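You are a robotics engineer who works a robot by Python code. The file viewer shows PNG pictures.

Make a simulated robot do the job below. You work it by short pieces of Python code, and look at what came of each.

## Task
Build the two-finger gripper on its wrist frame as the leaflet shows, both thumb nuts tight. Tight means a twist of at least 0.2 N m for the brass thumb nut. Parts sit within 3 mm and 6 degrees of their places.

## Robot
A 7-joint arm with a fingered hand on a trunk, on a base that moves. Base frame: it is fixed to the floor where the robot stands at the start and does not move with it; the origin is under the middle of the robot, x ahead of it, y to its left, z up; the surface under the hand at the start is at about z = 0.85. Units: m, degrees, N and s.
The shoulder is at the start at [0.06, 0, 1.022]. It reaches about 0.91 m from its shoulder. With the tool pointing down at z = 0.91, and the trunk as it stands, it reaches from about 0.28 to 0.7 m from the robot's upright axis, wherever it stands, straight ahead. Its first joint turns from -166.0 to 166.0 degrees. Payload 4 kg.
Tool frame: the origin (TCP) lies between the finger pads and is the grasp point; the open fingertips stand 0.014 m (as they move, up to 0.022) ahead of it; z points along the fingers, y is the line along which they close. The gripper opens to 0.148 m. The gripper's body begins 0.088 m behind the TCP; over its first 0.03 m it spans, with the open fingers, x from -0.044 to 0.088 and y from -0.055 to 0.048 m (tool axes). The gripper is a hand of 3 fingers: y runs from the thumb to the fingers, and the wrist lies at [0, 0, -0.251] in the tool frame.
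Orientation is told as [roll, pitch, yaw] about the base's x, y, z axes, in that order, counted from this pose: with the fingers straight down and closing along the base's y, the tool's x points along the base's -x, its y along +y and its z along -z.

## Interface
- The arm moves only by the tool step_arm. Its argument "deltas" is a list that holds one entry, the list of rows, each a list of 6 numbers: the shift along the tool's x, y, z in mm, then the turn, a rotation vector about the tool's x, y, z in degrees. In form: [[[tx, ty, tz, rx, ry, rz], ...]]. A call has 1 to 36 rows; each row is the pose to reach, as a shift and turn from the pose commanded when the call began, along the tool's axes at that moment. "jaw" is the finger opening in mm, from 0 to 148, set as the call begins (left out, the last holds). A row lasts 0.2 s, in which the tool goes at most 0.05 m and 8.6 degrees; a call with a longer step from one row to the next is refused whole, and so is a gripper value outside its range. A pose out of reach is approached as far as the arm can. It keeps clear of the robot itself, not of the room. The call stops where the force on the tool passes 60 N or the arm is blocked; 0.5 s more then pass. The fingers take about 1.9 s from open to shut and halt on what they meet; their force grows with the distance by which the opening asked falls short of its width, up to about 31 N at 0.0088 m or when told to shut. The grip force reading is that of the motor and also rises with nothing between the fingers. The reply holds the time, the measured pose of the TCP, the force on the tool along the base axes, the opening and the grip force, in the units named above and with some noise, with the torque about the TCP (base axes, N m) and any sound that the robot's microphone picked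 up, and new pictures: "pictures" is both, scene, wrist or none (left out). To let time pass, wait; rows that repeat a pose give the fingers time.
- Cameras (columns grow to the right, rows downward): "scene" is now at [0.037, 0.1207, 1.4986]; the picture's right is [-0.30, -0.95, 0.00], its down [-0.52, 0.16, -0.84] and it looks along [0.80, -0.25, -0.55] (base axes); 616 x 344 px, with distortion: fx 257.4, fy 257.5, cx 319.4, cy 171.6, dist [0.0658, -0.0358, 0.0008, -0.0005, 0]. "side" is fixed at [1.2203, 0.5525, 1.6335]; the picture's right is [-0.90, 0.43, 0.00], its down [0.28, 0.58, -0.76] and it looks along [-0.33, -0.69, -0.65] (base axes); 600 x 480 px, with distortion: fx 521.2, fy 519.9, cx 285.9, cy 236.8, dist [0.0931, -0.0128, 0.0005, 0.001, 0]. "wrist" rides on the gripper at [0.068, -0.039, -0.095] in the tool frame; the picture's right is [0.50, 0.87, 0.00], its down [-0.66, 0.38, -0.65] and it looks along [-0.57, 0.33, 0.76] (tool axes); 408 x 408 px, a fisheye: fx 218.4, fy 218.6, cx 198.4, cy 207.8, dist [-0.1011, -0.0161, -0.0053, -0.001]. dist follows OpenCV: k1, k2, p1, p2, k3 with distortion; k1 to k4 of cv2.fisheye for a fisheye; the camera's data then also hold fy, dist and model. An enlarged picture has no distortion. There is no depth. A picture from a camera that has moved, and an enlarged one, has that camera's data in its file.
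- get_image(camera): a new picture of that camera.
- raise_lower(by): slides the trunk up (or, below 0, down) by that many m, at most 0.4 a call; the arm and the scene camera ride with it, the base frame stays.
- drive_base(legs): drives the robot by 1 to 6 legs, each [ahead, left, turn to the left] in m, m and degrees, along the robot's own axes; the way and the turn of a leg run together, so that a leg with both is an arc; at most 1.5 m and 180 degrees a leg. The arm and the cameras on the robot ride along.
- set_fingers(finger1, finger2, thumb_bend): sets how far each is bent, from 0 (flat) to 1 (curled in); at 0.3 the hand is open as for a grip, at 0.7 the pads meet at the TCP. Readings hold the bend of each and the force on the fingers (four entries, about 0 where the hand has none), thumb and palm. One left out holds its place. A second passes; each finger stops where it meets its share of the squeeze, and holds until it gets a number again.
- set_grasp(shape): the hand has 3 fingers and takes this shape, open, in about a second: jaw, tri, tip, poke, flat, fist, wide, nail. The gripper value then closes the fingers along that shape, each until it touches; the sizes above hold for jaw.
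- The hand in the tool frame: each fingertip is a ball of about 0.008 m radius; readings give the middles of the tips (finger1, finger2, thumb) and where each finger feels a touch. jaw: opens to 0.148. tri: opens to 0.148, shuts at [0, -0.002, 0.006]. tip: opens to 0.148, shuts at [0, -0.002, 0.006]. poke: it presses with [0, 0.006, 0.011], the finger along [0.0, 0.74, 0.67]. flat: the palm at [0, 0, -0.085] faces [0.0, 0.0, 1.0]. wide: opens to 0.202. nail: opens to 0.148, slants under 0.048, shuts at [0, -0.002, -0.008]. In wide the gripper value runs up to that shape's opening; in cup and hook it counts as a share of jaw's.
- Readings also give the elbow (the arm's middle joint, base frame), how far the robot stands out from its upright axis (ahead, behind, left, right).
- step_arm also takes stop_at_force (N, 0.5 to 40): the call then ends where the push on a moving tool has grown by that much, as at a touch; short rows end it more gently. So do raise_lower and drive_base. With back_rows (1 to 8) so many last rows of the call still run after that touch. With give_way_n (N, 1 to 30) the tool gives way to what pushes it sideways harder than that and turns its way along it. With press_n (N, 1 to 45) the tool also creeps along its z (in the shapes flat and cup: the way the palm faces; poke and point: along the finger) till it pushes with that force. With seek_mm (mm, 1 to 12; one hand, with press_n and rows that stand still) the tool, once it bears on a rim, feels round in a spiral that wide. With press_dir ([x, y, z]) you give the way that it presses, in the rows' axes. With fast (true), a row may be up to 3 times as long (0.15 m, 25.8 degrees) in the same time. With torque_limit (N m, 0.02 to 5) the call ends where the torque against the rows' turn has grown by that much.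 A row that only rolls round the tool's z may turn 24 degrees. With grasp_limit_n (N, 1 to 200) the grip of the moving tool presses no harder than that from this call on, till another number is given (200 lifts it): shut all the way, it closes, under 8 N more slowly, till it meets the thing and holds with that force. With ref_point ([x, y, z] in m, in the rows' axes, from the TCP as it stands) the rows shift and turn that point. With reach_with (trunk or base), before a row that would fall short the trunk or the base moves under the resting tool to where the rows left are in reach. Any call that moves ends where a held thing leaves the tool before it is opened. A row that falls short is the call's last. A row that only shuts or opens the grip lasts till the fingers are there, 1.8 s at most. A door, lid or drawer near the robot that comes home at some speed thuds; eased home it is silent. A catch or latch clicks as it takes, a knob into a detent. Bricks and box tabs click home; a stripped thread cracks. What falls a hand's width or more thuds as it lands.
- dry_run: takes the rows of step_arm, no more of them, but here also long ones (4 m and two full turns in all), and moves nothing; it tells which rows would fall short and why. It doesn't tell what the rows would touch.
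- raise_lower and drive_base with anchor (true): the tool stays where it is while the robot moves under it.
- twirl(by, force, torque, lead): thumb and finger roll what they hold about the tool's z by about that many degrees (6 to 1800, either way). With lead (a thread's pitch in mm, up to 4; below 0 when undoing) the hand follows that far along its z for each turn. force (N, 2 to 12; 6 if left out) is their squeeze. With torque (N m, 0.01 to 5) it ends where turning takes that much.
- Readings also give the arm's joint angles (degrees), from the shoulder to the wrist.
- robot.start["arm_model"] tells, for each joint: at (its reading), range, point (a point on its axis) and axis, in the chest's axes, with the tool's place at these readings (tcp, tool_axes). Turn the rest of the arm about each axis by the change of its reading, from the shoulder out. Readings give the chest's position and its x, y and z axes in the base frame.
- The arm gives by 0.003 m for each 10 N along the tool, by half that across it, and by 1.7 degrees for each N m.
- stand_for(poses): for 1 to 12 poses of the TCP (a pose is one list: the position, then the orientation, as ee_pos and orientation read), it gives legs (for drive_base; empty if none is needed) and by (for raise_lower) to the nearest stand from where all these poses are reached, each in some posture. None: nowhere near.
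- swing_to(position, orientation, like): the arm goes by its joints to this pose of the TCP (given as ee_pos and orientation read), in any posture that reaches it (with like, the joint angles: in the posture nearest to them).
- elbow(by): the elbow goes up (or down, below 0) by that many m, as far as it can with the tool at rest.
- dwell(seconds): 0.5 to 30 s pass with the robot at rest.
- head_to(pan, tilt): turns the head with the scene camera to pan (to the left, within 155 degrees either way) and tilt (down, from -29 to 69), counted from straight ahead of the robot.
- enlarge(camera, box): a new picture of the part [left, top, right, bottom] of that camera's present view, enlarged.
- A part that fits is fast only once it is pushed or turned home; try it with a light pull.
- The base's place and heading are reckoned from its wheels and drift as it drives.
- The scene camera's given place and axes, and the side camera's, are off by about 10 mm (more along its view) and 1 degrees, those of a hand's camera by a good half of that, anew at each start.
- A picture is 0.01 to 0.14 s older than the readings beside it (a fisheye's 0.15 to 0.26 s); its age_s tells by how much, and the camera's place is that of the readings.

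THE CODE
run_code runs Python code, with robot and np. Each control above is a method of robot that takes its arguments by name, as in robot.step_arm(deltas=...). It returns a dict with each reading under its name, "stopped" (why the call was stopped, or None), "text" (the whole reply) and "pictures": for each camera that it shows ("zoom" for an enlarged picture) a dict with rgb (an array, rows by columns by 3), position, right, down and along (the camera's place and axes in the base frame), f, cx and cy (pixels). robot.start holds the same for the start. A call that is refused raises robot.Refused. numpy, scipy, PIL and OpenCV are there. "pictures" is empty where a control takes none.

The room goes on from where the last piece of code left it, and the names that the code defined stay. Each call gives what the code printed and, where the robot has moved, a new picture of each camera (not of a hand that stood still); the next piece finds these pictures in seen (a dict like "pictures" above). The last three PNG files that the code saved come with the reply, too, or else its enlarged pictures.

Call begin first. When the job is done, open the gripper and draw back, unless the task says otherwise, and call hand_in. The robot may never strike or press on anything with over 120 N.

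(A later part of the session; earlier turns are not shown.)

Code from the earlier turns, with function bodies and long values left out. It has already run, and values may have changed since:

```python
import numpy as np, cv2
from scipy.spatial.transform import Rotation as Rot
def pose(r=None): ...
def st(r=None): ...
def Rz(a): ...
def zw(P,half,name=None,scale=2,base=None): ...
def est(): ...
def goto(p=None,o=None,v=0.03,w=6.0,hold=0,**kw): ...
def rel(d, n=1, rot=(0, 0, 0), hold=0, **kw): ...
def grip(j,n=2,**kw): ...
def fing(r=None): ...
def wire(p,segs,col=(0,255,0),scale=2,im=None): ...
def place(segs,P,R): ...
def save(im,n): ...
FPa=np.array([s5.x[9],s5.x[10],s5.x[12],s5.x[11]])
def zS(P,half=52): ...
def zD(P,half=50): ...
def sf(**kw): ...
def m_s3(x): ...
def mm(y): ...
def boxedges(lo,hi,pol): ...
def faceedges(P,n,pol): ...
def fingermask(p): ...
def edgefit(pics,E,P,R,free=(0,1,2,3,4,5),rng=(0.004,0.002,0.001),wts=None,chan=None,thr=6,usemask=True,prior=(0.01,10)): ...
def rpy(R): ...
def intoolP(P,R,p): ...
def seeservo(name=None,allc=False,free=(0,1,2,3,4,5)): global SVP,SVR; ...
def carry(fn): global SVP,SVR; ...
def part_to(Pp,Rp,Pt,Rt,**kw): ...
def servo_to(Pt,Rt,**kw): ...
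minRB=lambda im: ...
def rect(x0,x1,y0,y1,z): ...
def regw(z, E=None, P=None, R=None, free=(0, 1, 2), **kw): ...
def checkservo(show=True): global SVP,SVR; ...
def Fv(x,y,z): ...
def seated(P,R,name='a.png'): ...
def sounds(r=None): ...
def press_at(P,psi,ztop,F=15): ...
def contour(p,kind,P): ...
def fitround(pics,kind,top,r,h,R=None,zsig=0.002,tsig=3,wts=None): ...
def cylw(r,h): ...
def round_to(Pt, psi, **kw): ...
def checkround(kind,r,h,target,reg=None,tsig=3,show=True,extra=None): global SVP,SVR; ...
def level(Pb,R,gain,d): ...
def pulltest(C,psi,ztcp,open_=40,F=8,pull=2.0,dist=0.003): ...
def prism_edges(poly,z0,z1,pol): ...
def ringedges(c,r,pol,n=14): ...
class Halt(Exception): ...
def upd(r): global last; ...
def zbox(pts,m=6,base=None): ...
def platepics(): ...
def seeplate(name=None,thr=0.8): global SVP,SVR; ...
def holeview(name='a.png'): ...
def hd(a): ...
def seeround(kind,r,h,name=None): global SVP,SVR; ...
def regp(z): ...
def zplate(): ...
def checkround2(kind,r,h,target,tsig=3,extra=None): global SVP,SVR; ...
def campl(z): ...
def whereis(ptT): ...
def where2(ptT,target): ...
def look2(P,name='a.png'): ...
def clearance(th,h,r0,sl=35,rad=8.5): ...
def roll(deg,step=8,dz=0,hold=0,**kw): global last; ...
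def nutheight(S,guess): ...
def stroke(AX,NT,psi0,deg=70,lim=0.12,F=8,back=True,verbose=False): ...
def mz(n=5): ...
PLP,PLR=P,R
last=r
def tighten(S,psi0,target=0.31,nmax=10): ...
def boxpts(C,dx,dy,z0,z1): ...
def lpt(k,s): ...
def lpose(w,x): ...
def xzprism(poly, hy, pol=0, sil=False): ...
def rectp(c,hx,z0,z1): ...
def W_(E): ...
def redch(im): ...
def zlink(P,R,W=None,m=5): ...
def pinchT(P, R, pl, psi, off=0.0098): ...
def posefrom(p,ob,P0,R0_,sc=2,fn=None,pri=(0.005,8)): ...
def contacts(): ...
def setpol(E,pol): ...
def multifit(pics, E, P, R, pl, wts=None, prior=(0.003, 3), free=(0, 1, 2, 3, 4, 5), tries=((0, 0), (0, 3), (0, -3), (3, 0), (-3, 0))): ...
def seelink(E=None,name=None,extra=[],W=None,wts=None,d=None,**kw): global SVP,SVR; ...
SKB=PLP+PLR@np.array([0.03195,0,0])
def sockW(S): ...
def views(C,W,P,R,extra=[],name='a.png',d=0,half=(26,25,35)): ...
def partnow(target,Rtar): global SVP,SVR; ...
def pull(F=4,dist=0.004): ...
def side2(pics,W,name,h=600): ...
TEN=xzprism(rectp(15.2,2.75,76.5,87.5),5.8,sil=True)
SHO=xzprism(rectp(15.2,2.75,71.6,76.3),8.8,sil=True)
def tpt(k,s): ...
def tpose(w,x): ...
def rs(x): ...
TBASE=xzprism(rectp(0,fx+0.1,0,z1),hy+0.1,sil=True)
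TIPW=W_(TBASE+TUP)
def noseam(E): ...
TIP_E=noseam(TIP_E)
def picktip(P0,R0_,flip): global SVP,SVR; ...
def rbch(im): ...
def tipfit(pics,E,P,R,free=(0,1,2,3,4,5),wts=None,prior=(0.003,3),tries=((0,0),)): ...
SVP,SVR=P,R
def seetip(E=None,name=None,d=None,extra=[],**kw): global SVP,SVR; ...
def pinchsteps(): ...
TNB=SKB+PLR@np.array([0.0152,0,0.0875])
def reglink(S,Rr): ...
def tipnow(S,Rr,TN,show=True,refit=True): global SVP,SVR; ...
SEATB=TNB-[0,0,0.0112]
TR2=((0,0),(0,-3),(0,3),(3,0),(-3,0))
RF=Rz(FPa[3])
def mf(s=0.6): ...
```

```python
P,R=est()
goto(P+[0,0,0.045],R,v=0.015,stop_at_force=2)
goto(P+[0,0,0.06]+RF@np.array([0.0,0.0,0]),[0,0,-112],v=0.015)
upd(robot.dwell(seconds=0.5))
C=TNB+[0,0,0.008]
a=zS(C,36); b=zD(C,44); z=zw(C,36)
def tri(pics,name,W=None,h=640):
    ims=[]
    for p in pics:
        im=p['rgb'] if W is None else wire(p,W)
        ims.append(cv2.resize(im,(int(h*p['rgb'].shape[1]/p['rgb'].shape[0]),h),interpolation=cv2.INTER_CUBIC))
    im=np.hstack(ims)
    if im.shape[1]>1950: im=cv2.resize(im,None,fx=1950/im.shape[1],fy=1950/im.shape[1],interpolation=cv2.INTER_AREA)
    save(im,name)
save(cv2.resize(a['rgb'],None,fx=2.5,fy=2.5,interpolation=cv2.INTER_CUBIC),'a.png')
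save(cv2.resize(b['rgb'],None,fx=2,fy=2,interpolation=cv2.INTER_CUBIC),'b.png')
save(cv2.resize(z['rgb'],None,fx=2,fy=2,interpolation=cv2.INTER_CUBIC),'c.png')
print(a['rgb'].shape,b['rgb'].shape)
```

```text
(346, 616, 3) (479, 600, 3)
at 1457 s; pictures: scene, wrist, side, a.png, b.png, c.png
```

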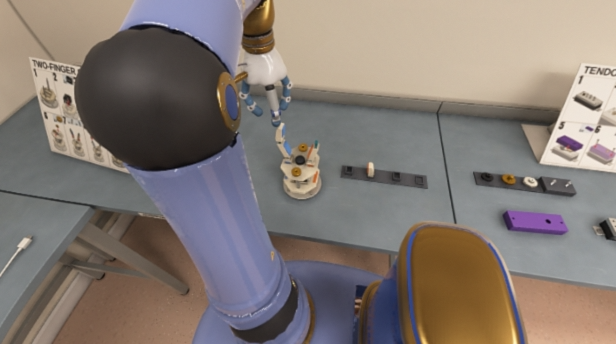

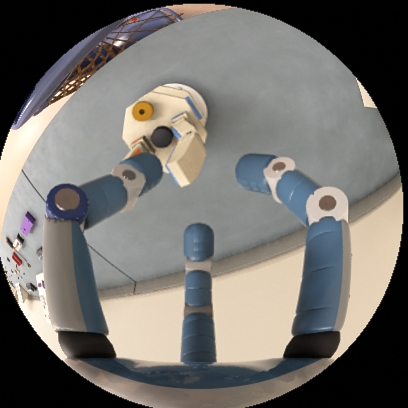

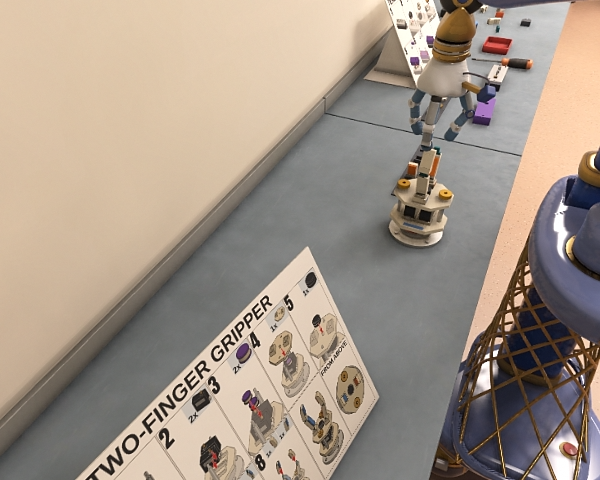

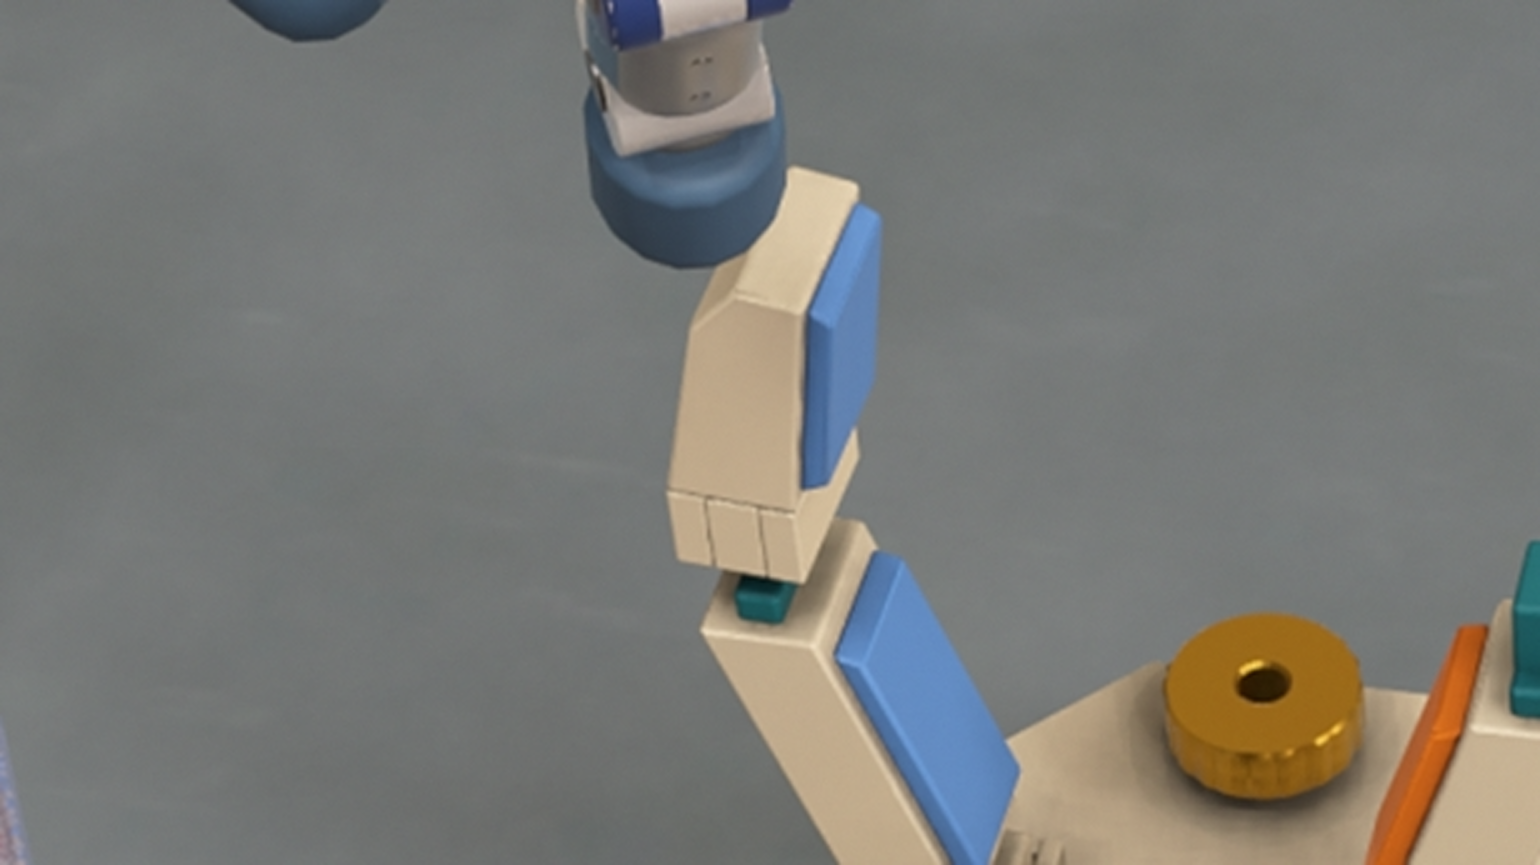

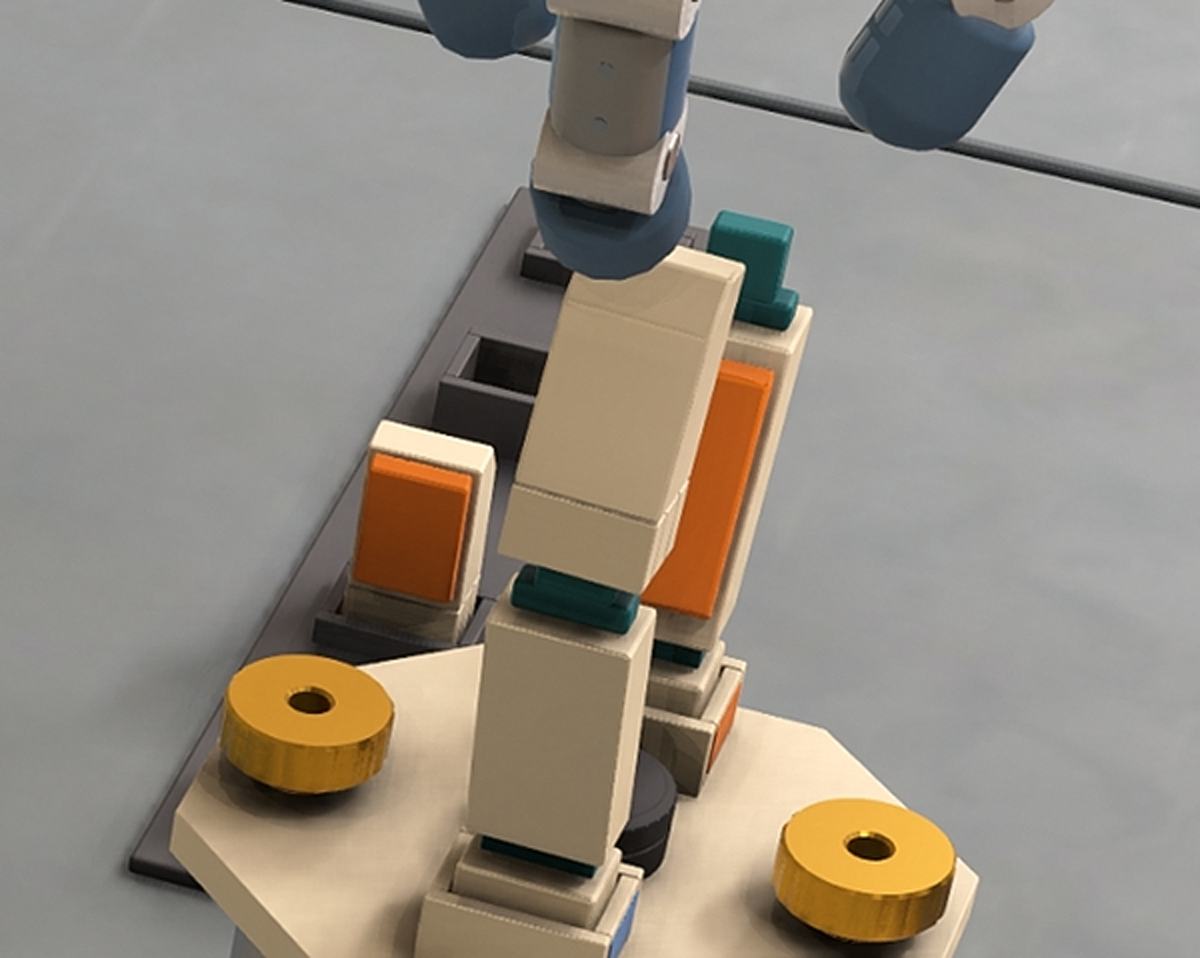

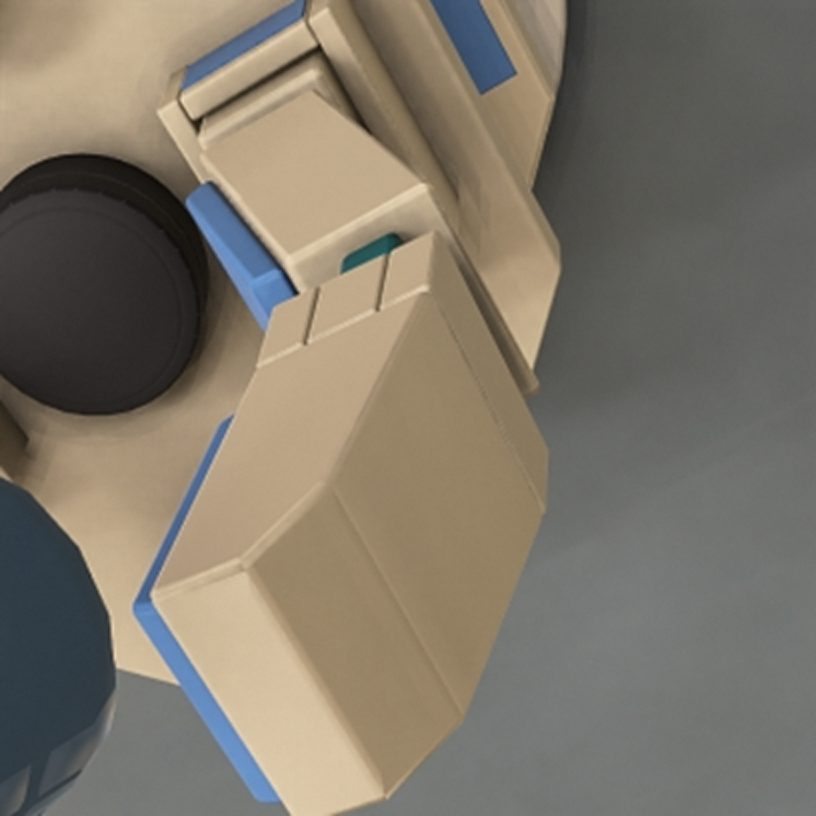

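```python
C=TNB+[0,0,0.012]
a=zS(C,36); b=zD(C,40); z=zlink(SVP,SVR,TIPW)
print(len(TIP_E),len(TIPW))
for pics,nm in (([a,b],'ab'),([z],'z'),([a,b,z],'abz')):
    P,R,i=tipfit(pics,TIP_E,TNB-[0,0,0.004],PLR@Rot.from_euler('xyz',[-4,-4,0],degrees=True).as_matrix(),prior=(0.004,5),tries=TR2)
    print(nm,(RF.T@(P-TNB)*1000).round(2),rpy(PLR.T@R).round(1),i)
    if nm=='ab': Pab,Rab=P,R
W=place(TIPW,Pab,Rab)+place(W_(TEN+SHO),SKB,PLR)
save(np.hstack([cv2.resize(wire(a,W,scale=2.5)[:,450:1150],None,fx=1.1,fy=1.1)[:940],wire(b,W,scale=2)[:940,300:900]]),'a.png')
```

```text
19 27
ab [ 0.59 -0.46 -4.19] [-1.6 -2.5 -1.4] {'n': [63, 49], 'med': 0.035, 'inl': 0.87}
z [ 0.13  0.14 -4.57] [-1.1 -2.3 -2.6] {'n': [82], 'med': 0.042, 'inl': 0.99}
abz [ 0.16  0.05 -4.59] [-0.7 -2.4 -3.9] {'n': [45, 49, 82], 'med': 0.073, 'inl': 0.95}
at 1457 s; pictures: a.png
```

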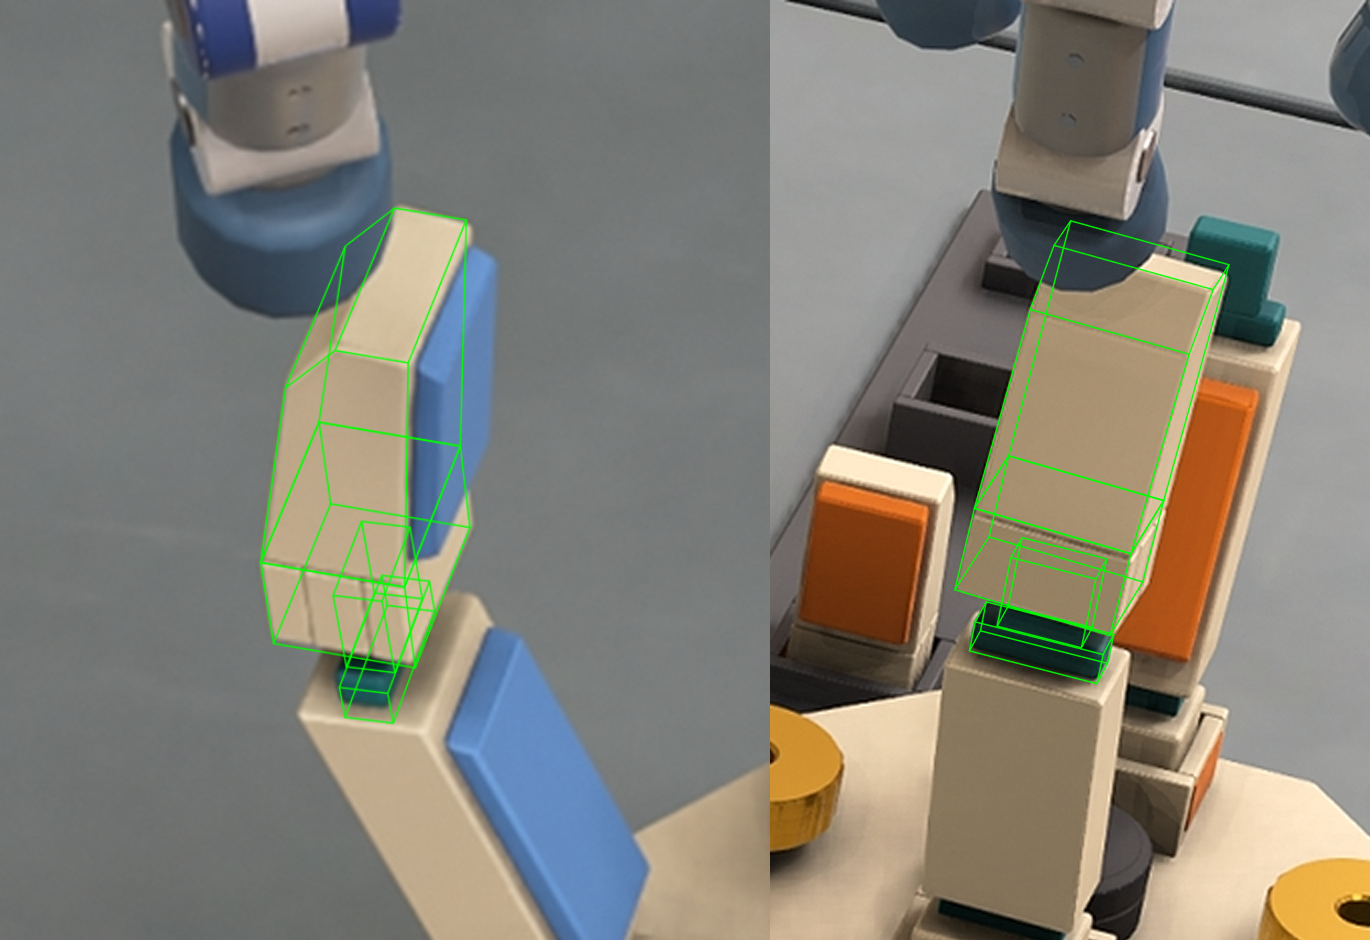

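```python
SVP,SVR=TNB+RF@np.array([0.0002,0.0,-0.0045]),PLR@Rot.from_euler('xyz',[-1.2,-2.4,-2],degrees=True).as_matrix()
grip(7,8); fing(); st()
tips=np.array(last['fingertips']); Pt,Rt=est()
mid=(tips[1]+tips[2])/2
print('tips in frame axes',(RF.T@(Rt@tips.T)).T*1000)
top=SVP+SVR@np.array([-0.0062,0,0.0468])
T=top-Rt@mid*np.array([1,1,0]); print(top,T)
goto([T[0],T[1],top[2]+0.0145+0.006],[0,0,-112],v=0.015,stop_at_force=1.5)
print(mf()); 
z,a,b=views(top,W_(TBASE),SVP,SVR,place(TIPW,SVP,SVR),half=(30,22,32))
```

```text
w 0.006 gf 0.0 ff [0.0, 0.1, 0.1, 0.0, 0.1, 0.0] tips [[9.9, 4.9, 6.0], [-10.2, 5.2, 5.9], [-0.5, -10.8, 6.5]] bend [0.68, 0.68, 0.69] ['mean force: [-0.09, -0.03, 0.02]']
t 1459.9 pos [0.5843, -0.1365, 1.1325] ori [0.0, -0.1, -112.1] F [0.4, 0.3, -0.2] M [0.02, 0.01, -0.01] w 0.006 gf 0.0 q [47.3, 4.6, -32.9, 95.6, 2.4, 80.5, -20.0]
tips in frame axes [[11.009   0.7435 -6.0224]
 [-6.2129 -9.6246 -5.8869]
 [-5.877   9.083  -6.4885]]
[ 0.571  -0.1455  1.0912] [ 0.5756 -0.1416  1.0912]
[-0.09 -0.03 -0.12]
at 1462 s; pictures: scene, wrist, side, a.png
```

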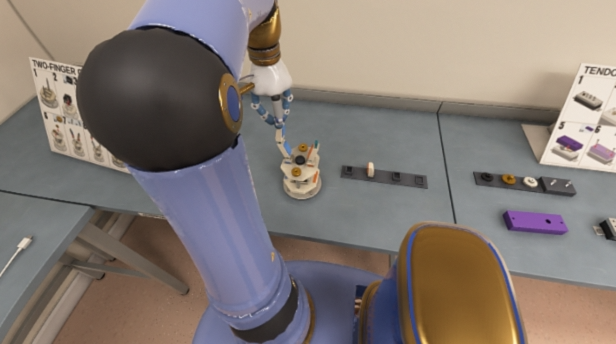

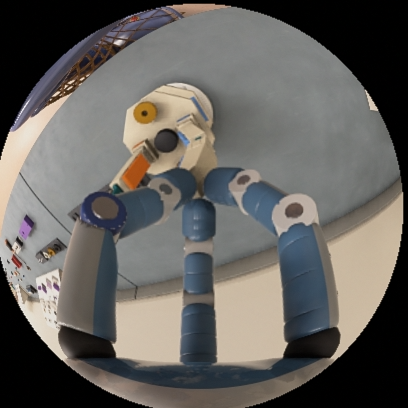

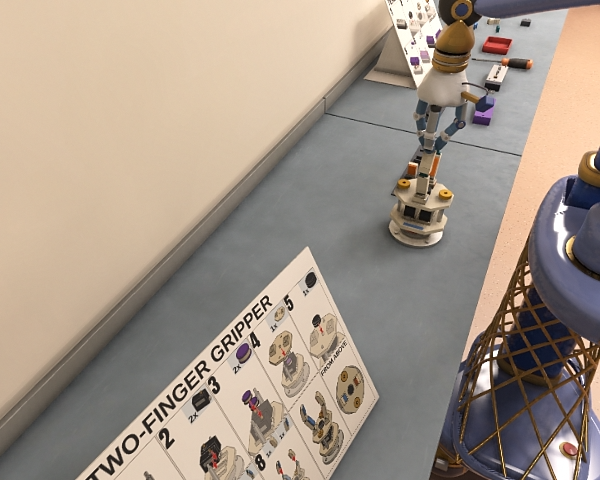

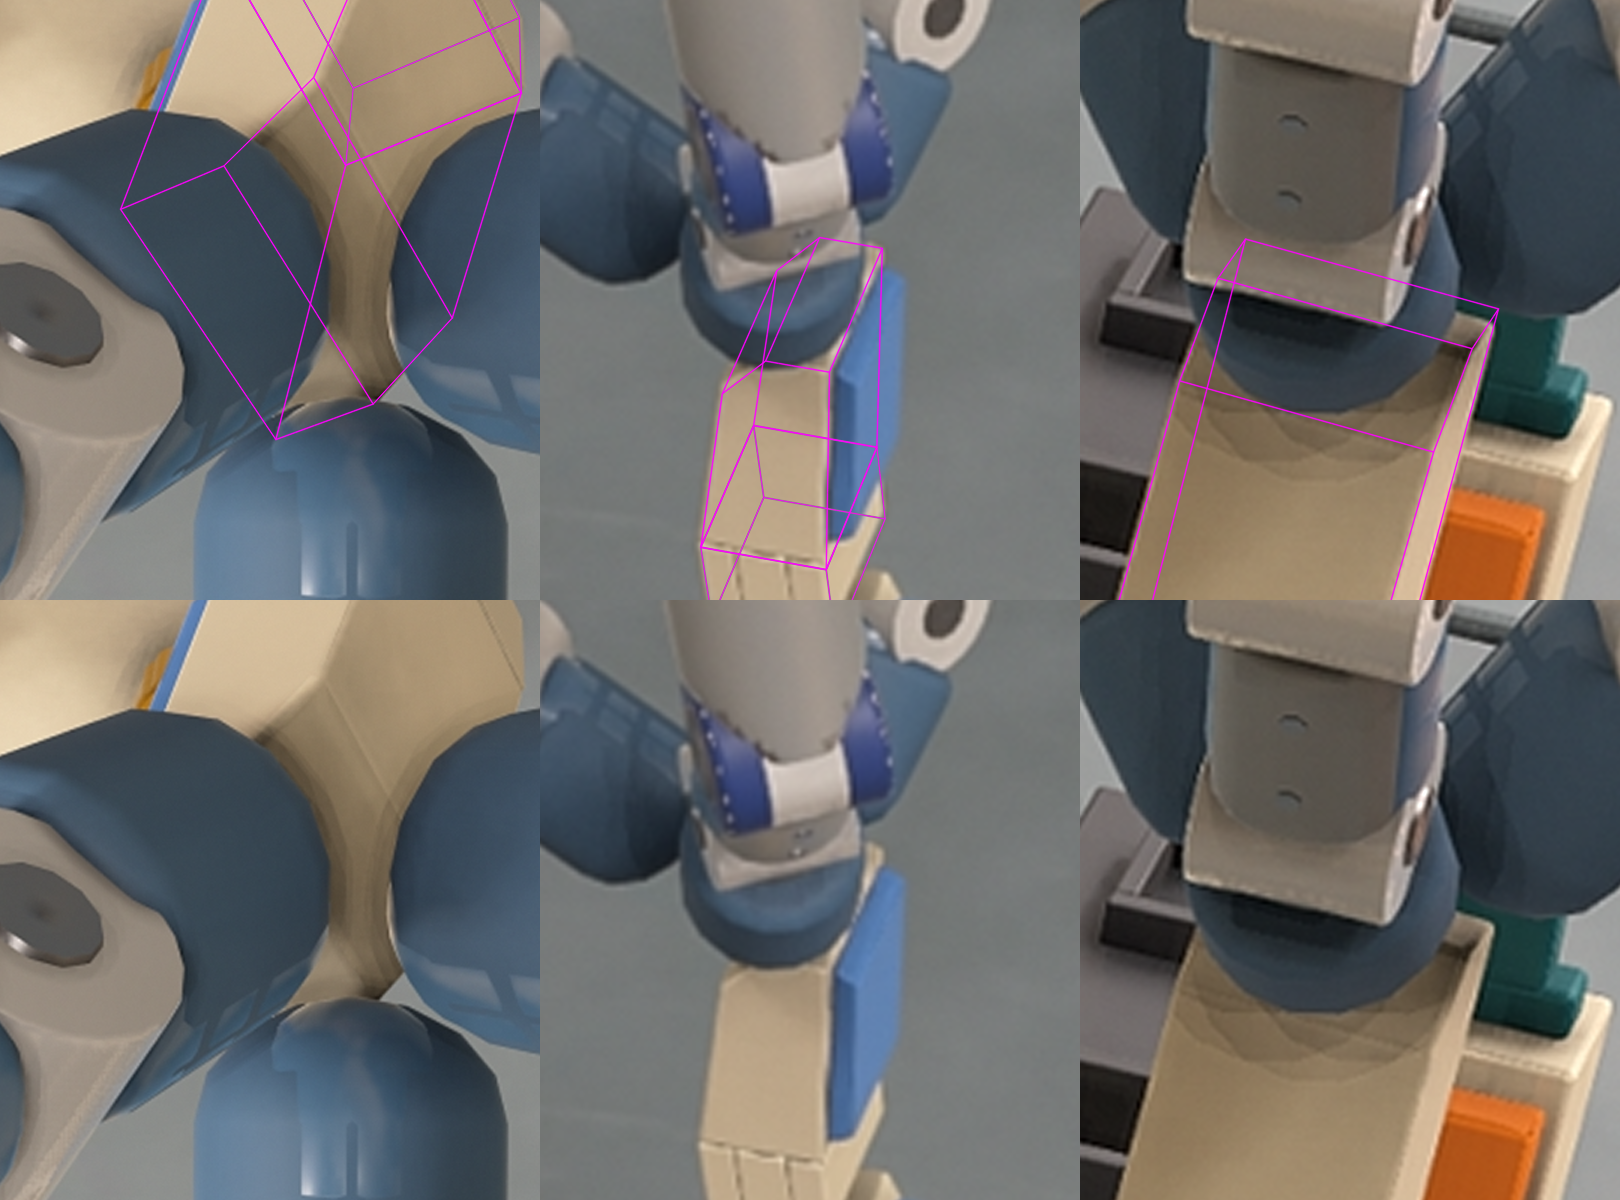

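```python
grip(3,6); fing()
tips=np.array(last['fingertips']); Pt,Rt=est(); mid=(tips[1]+tips[2])/2
print('tips in frame axes',(RF.T@(Rt@tips.T)).T*1000)
T=top-Rt@mid*np.array([1,1,0])
goto([T[0],T[1],top[2]+0.0145+0.003],[0,0,-112],v=0.01,stop_at_force=1.0); print(mf())
def state(tag=''):
    f=mf(0.5); Pt,Rt=est(); tp=np.array(last['fingertips']); m=Pt+Rt@((tp[1]+tp[2])/2)
    print(tag,'F',f,'pair mid rel tenon top',(RF.T@(m-TNB)*1000).round(1),'tcp',(RF.T@(Pt-TNB)*1000).round(1),'ff',last['finger forces'])
state()
rel([0,0,-0.006],12,stop_at_force=1.0); state(); fing(); contacts()
```

```text
w 0.0034 gf 0.0 ff [0.0, 0.0, 0.1, 0.1, 0.1, 0.0] tips [[7.6, 3.7, 6.5], [-7.7, 4.0, 5.9], [-0.1, -9.1, 5.5]] bend [0.69, 0.69, 0.69] ['mean force: [-0.13, -0.05, -0.06]']
tips in frame axes [[ 8.41    0.6077 -6.5271]
 [-4.6721 -7.3282 -5.8795]
 [-4.6698  7.8171 -5.4914]]
[-0.17 -0.01  0.05]
 F [0.23 0.31 0.31] pair mid rel tenon top [-8.   1.1 53.5] tcp [-3.4  0.8 59.2] ff [0.0, 0.0, 0.1, 0.1, 0.0, 0.0]
STOPPED: stopped in row 7: the force on the tool changed by as much as was aske
 F [-0.09 -0.15  0.24] pair mid rel tenon top [-8.9 -0.8 49.8] tcp [-4.2 -0.2 56. ] ff [0.0, 0.3, 0.1, 0.1, 0.0, 0.0]
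w 0.0044 gf 0.0 ff [0.0, 0.3, 0.1, 0.1, 0.0, 0.0] tips [[7.6, 3.7, 6.5], [-8.6, 5.5, 6.8], [-0.1, -9.1, 5.5]] bend [0.69, 0.69, 0.69] ['mean force: [0.02, -0.17, 0.24]']
Traceback (most recent call last):
  File "code193", line 10, in <module>
    rel([0,0,-0.006],12,stop_at_force=1.0); state(); fing(); contacts()
                                                             ~~~~~~~~^^
  File "code156", line 3, in contacts
    for t in last['touch']:
             ~~~~^^^^^^^^^
KeyError: 'touch'
at 1467 s; pictures: scene, wrist, side
```

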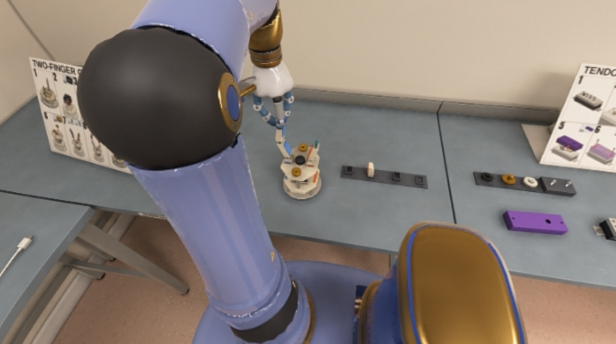

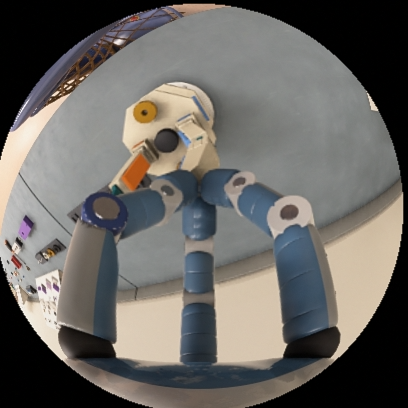

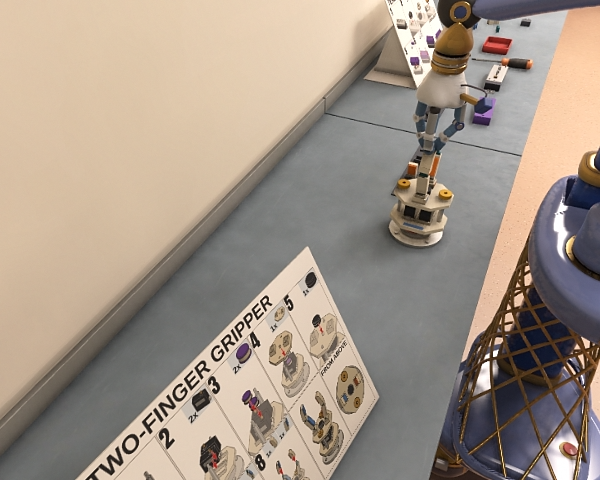

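```python
def contacts():
    Pt,Rt=est()
    for t in last.get('touch') or []:
        if t is not None and not isinstance(t,str): print('contact rel tenon top',(RF.T@(Pt+Rt@np.array(t)-TN_)*1000).round(1))
TN_=TNB
def tipside(P,R,show=None,TN=None,Rr=None):
    TN=TN_ if TN is None else TN; Rr=PLR if Rr is None else Rr
    C=TN+[0,0,0.012]; a=zS(C,36); b=zD(C,40)
    P,R,i=tipfit([a,b],TIP_E,P,R,prior=(0.004,5),tries=TR2)
    print('tip',(RF.T@(P-TN)*1000).round(2),rpy(Rr.T@R).round(1),i)
    W=place(TIPW,P,R)
    if show: save(np.hstack([wire(a,W,scale=2.5)[:860,500:1100],wire(b,W,scale=1.8)[:860,290:790],cv2.resize(a['rgb'],None,fx=2.5,fy=2.5,interpolation=cv2.INTER_CUBIC)[:860,550:950],cv2.resize(b['rgb'],None,fx=1.8,fy=1.8,interpolation=cv2.INTER_CUBIC)[:860,350:750]]),show)
    return P,R
rel([0,0,-0.004],8,stop_at_force=1.5); state(); fing(); contacts()
Pab,Rab=tipside(Pab,Rab,'a.png')
```

```text
STOPPED: stopped in row 4: the force on the tool changed by as much as was aske
 F [-0.18 -0.24  1.95] pair mid rel tenon top [-9.  -0.9 49.7] tcp [-4.4 -0.3 55.8] ff [0.0, 1.9, 0.0, 0.0, 0.1, 0.1]
w 0.0042 gf 0.0 ff [0.0, 1.9, 0.0, 0.0, 0.1, 0.1] tips [[7.6, 3.7, 6.5], [-8.6, 5.5, 6.8], [-0.1, -9.1, 5.5]] bend [0.69, 0.7, 0.69] ['mean force: [0.0, -0.3, 1.95]', 'touch: [-, [-0.0057, 0.005, 0.0142], -]']
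contact rel tenon top [-6.8 -7.5 41.6]
tip [ 0.68 -0.39 -4.22] [-1.6 -2.7 -1.7] {'n': [60, 47], 'med': 0.041, 'inl': 0.85}
at 1469 s; pictures: scene, wrist, side, a.png
```

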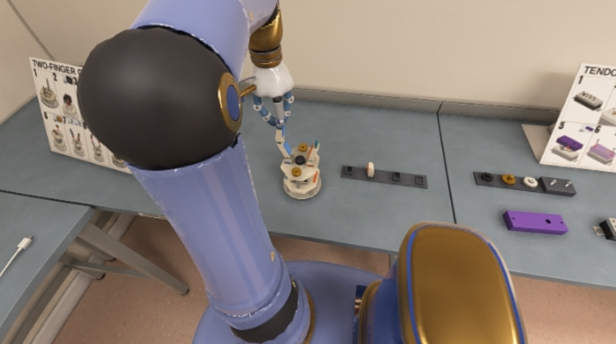

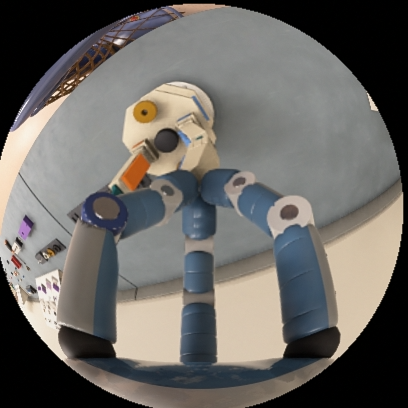

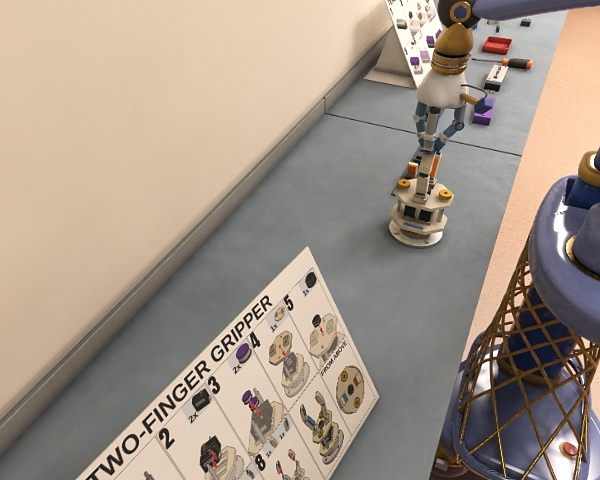

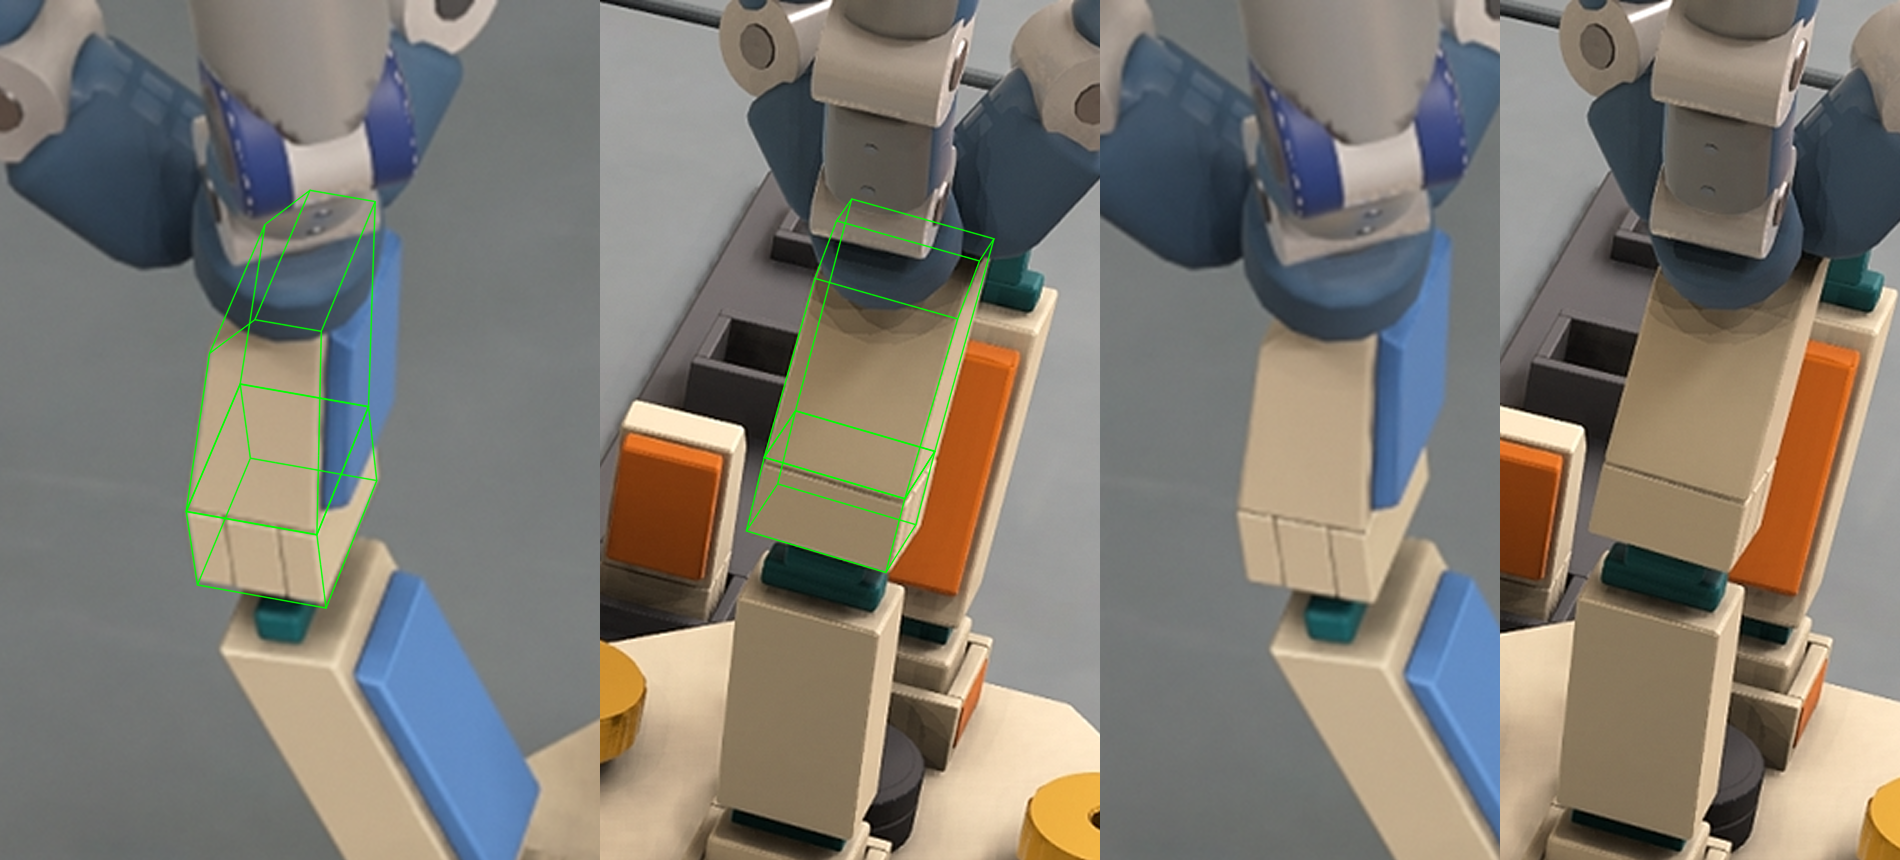

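```python
def prs(d,F,n=4,hold=2):
    R=pose()[1]; t=R.T@(RF@np.array(d,float))
    rows=[[*map(float,t*k/n),0,0,0] for k in range(1,n+1)]
    return upd(robot.step_arm(deltas=[rows+[rows[-1]]*hold],press_n=F))
for k in range(4):
    prs([0.6,-0.2,0],3); state(k); contacts()
Pab,Rab=tipside(Pab,Rab,'a.png')
```

```text
0 F [-0.04 -0.28  3.26] pair mid rel tenon top [-8.5 -0.4 50.3] tcp [-3.6 -0.1 55.9] ff [0.0, 3.1, 0.1, 0.0, 0.0, 0.0]
contact rel tenon top [-6.6 -7.1 41. ]
1 F [-0.23 -0.46  2.77] pair mid rel tenon top [-8.8 -0.2 50.7] tcp [-3.6  0.  56.2] ff [0.1, 2.0, 0.0, 0.0, 0.0, 0.0]
contact rel tenon top [-7.7 -7.5 41. ]
2 F [-0.59 -0.35  2.95] pair mid rel tenon top [-6.3  0.5 50.5] tcp [-1.9  0.2 55.6] ff [0.0, 1.0, 0.1, 0.0, 1.1, 0.0]
contact rel tenon top [-3.8 -8.  40.5]
contact rel tenon top [-4.7 12.  40.7]
3 F [-0.2  -0.34  2.8 ] pair mid rel tenon top [-6.1  0.4 50.6] tcp [-1.2  0.1 56.6] ff [0.0, 2.3, 0.0, 0.1, 0.5, 0.0]
contact rel tenon top [-4.9 -7.1 41.7]
contact rel tenon top [-3.7 10.9 41.6]
tip [ 0.68 -0.42 -4.76] [-0.9  0.2 -0.8] {'n': [58, 46], 'med': 0.038, 'inl': 0.83}
at 1477 s; pictures: scene, wrist, side, a.png
```

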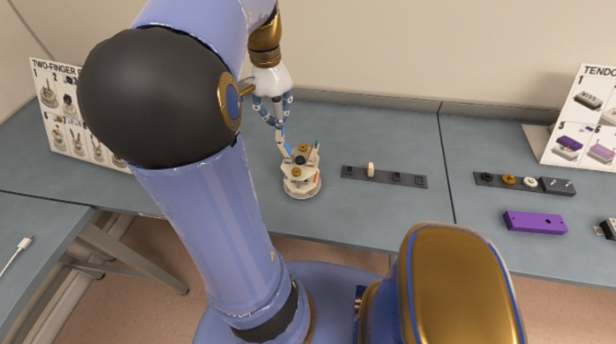

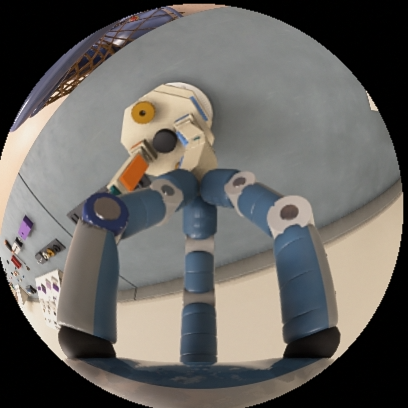

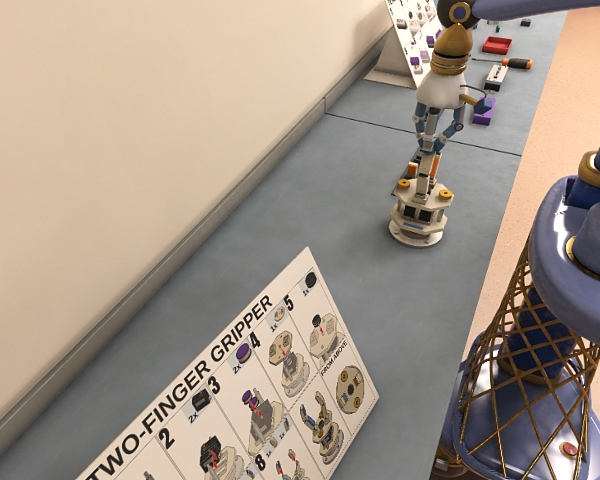

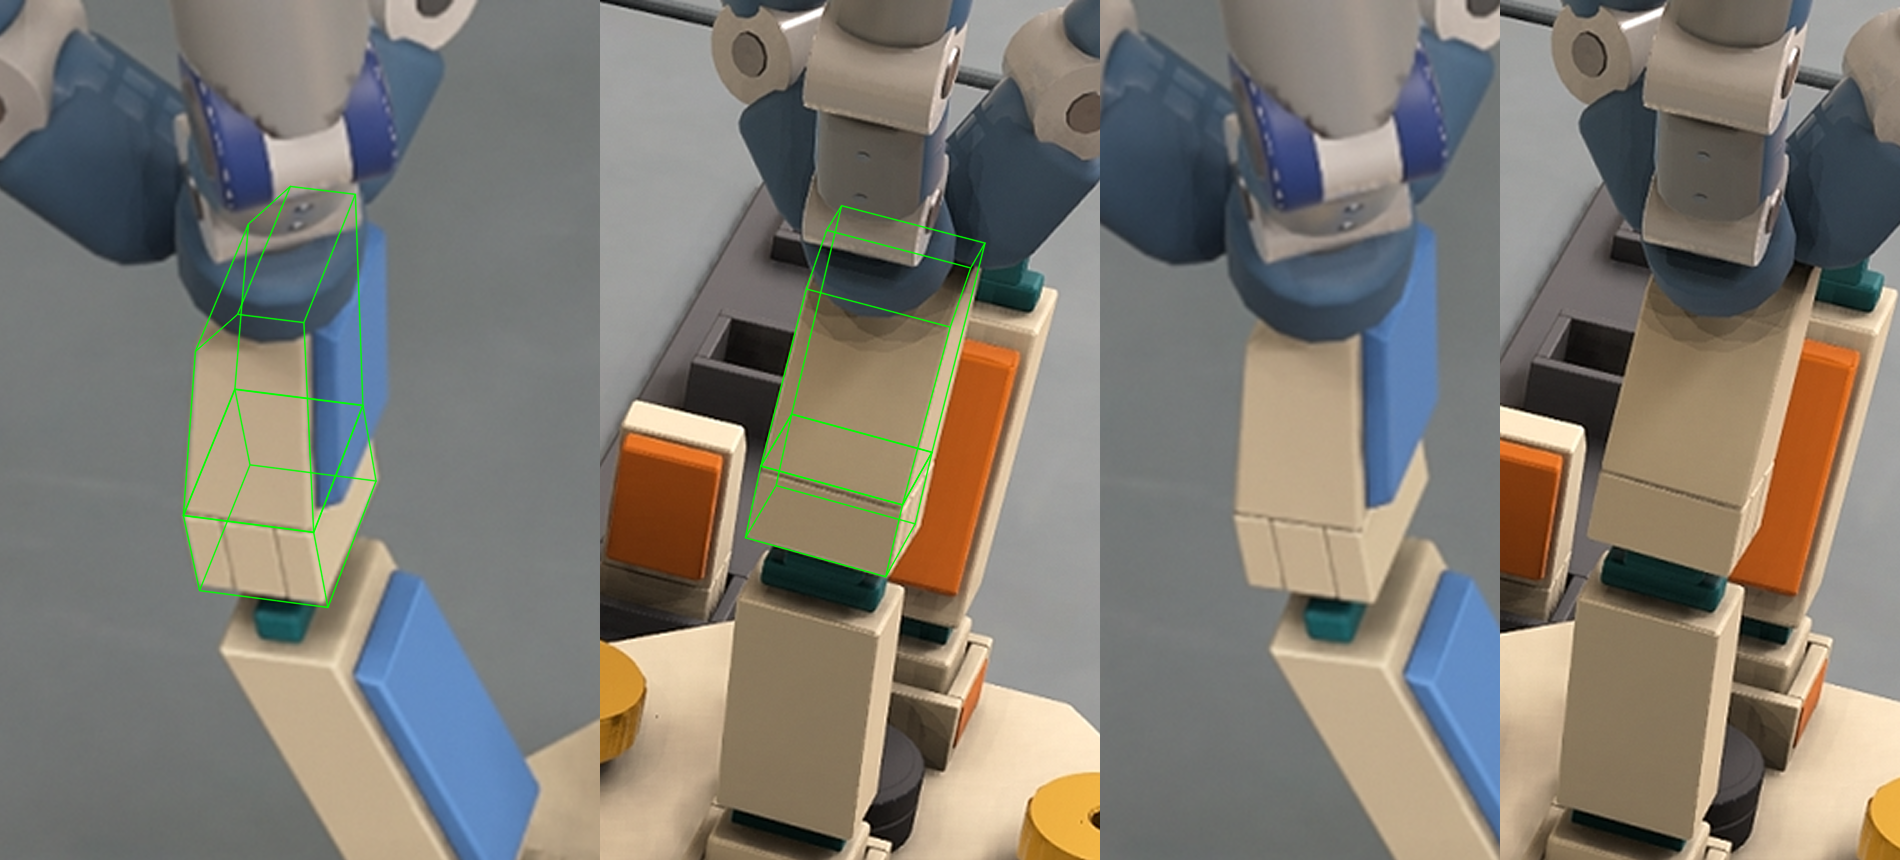

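```python
for F in (5,7.5):
    prs([0,0,0],F,2,6); state(F); contacts(); fing()
    Pab,Rab=tipside(Pab,Rab,'a.png')
    if (RF.T@(Pab-TNB))[2]<-0.009 or np.abs(rpy(PLR.T@Rab)[:2]).max()>2.5: break
```

```text
5 F [0.07 0.01 4.59] pair mid rel tenon top [-6.7  0.2 49.7] tcp [-1.8  0.2 56. ] ff [0.0, 3.9, 0.0, 0.1, 0.6, 0.1]
contact rel tenon top [-4.7 -7.2 40.8]
contact rel tenon top [-2.6  9.  41.3]
w 0.0032 gf 0.0 ff [0.0, 3.9, 0.0, 0.1, 0.6, 0.1] tips [[7.7, 4.7, 5.1], [-8.7, 4.1, 6.1], [0.4, -9.1, 6.6]] bend [0.69, 0.69, 0.69] ['mean force: [0.05, 0.05, 4.59]', 'touch: [-, [-0.0061, 0.005, 0.0152], [0.0038, -0.008, 0.0147]]']
tip [ 0.79 -0.45 -5.14] [-0.6  0.5 -1.6] {'n': [58, 45], 'med': 0.051, 'inl': 0.86}
7.5 F [-0.49 -0.33  7.89] pair mid rel tenon top [-6.6 -0.8 48.3] tcp [-2.3 -0.7 54.7] ff [0.0, 5.7, 0.0, 0.0, 2.7, 0.1]
contact rel tenon top [-5.  -8.9 40. ]
contact rel tenon top [-4.4 10.6 40.3]
w 0.0023 gf 0.0 ff [0.0, 5.7, 0.0, 0.0, 2.7, 0.1] tips [[7.7, 4.7, 5.1], [-7.9, 5.0, 6.2], [0.4, -9.1, 6.6]] bend [0.69, 0.69, 0.69] ['mean force: [-0.19, -0.56, 7.89]', 'touch: [-, [-0.0064, 0.0058, 0.0147], [0.0039, -0.0108, 0.0144]]']
tip [ 0.88 -0.41 -6.18] [-0.5  0.3 -1.2] {'n': [54, 45], 'med': 0.028, 'inl': 0.89}
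at 1482 s; pictures: scene, wrist, side, a.png
```

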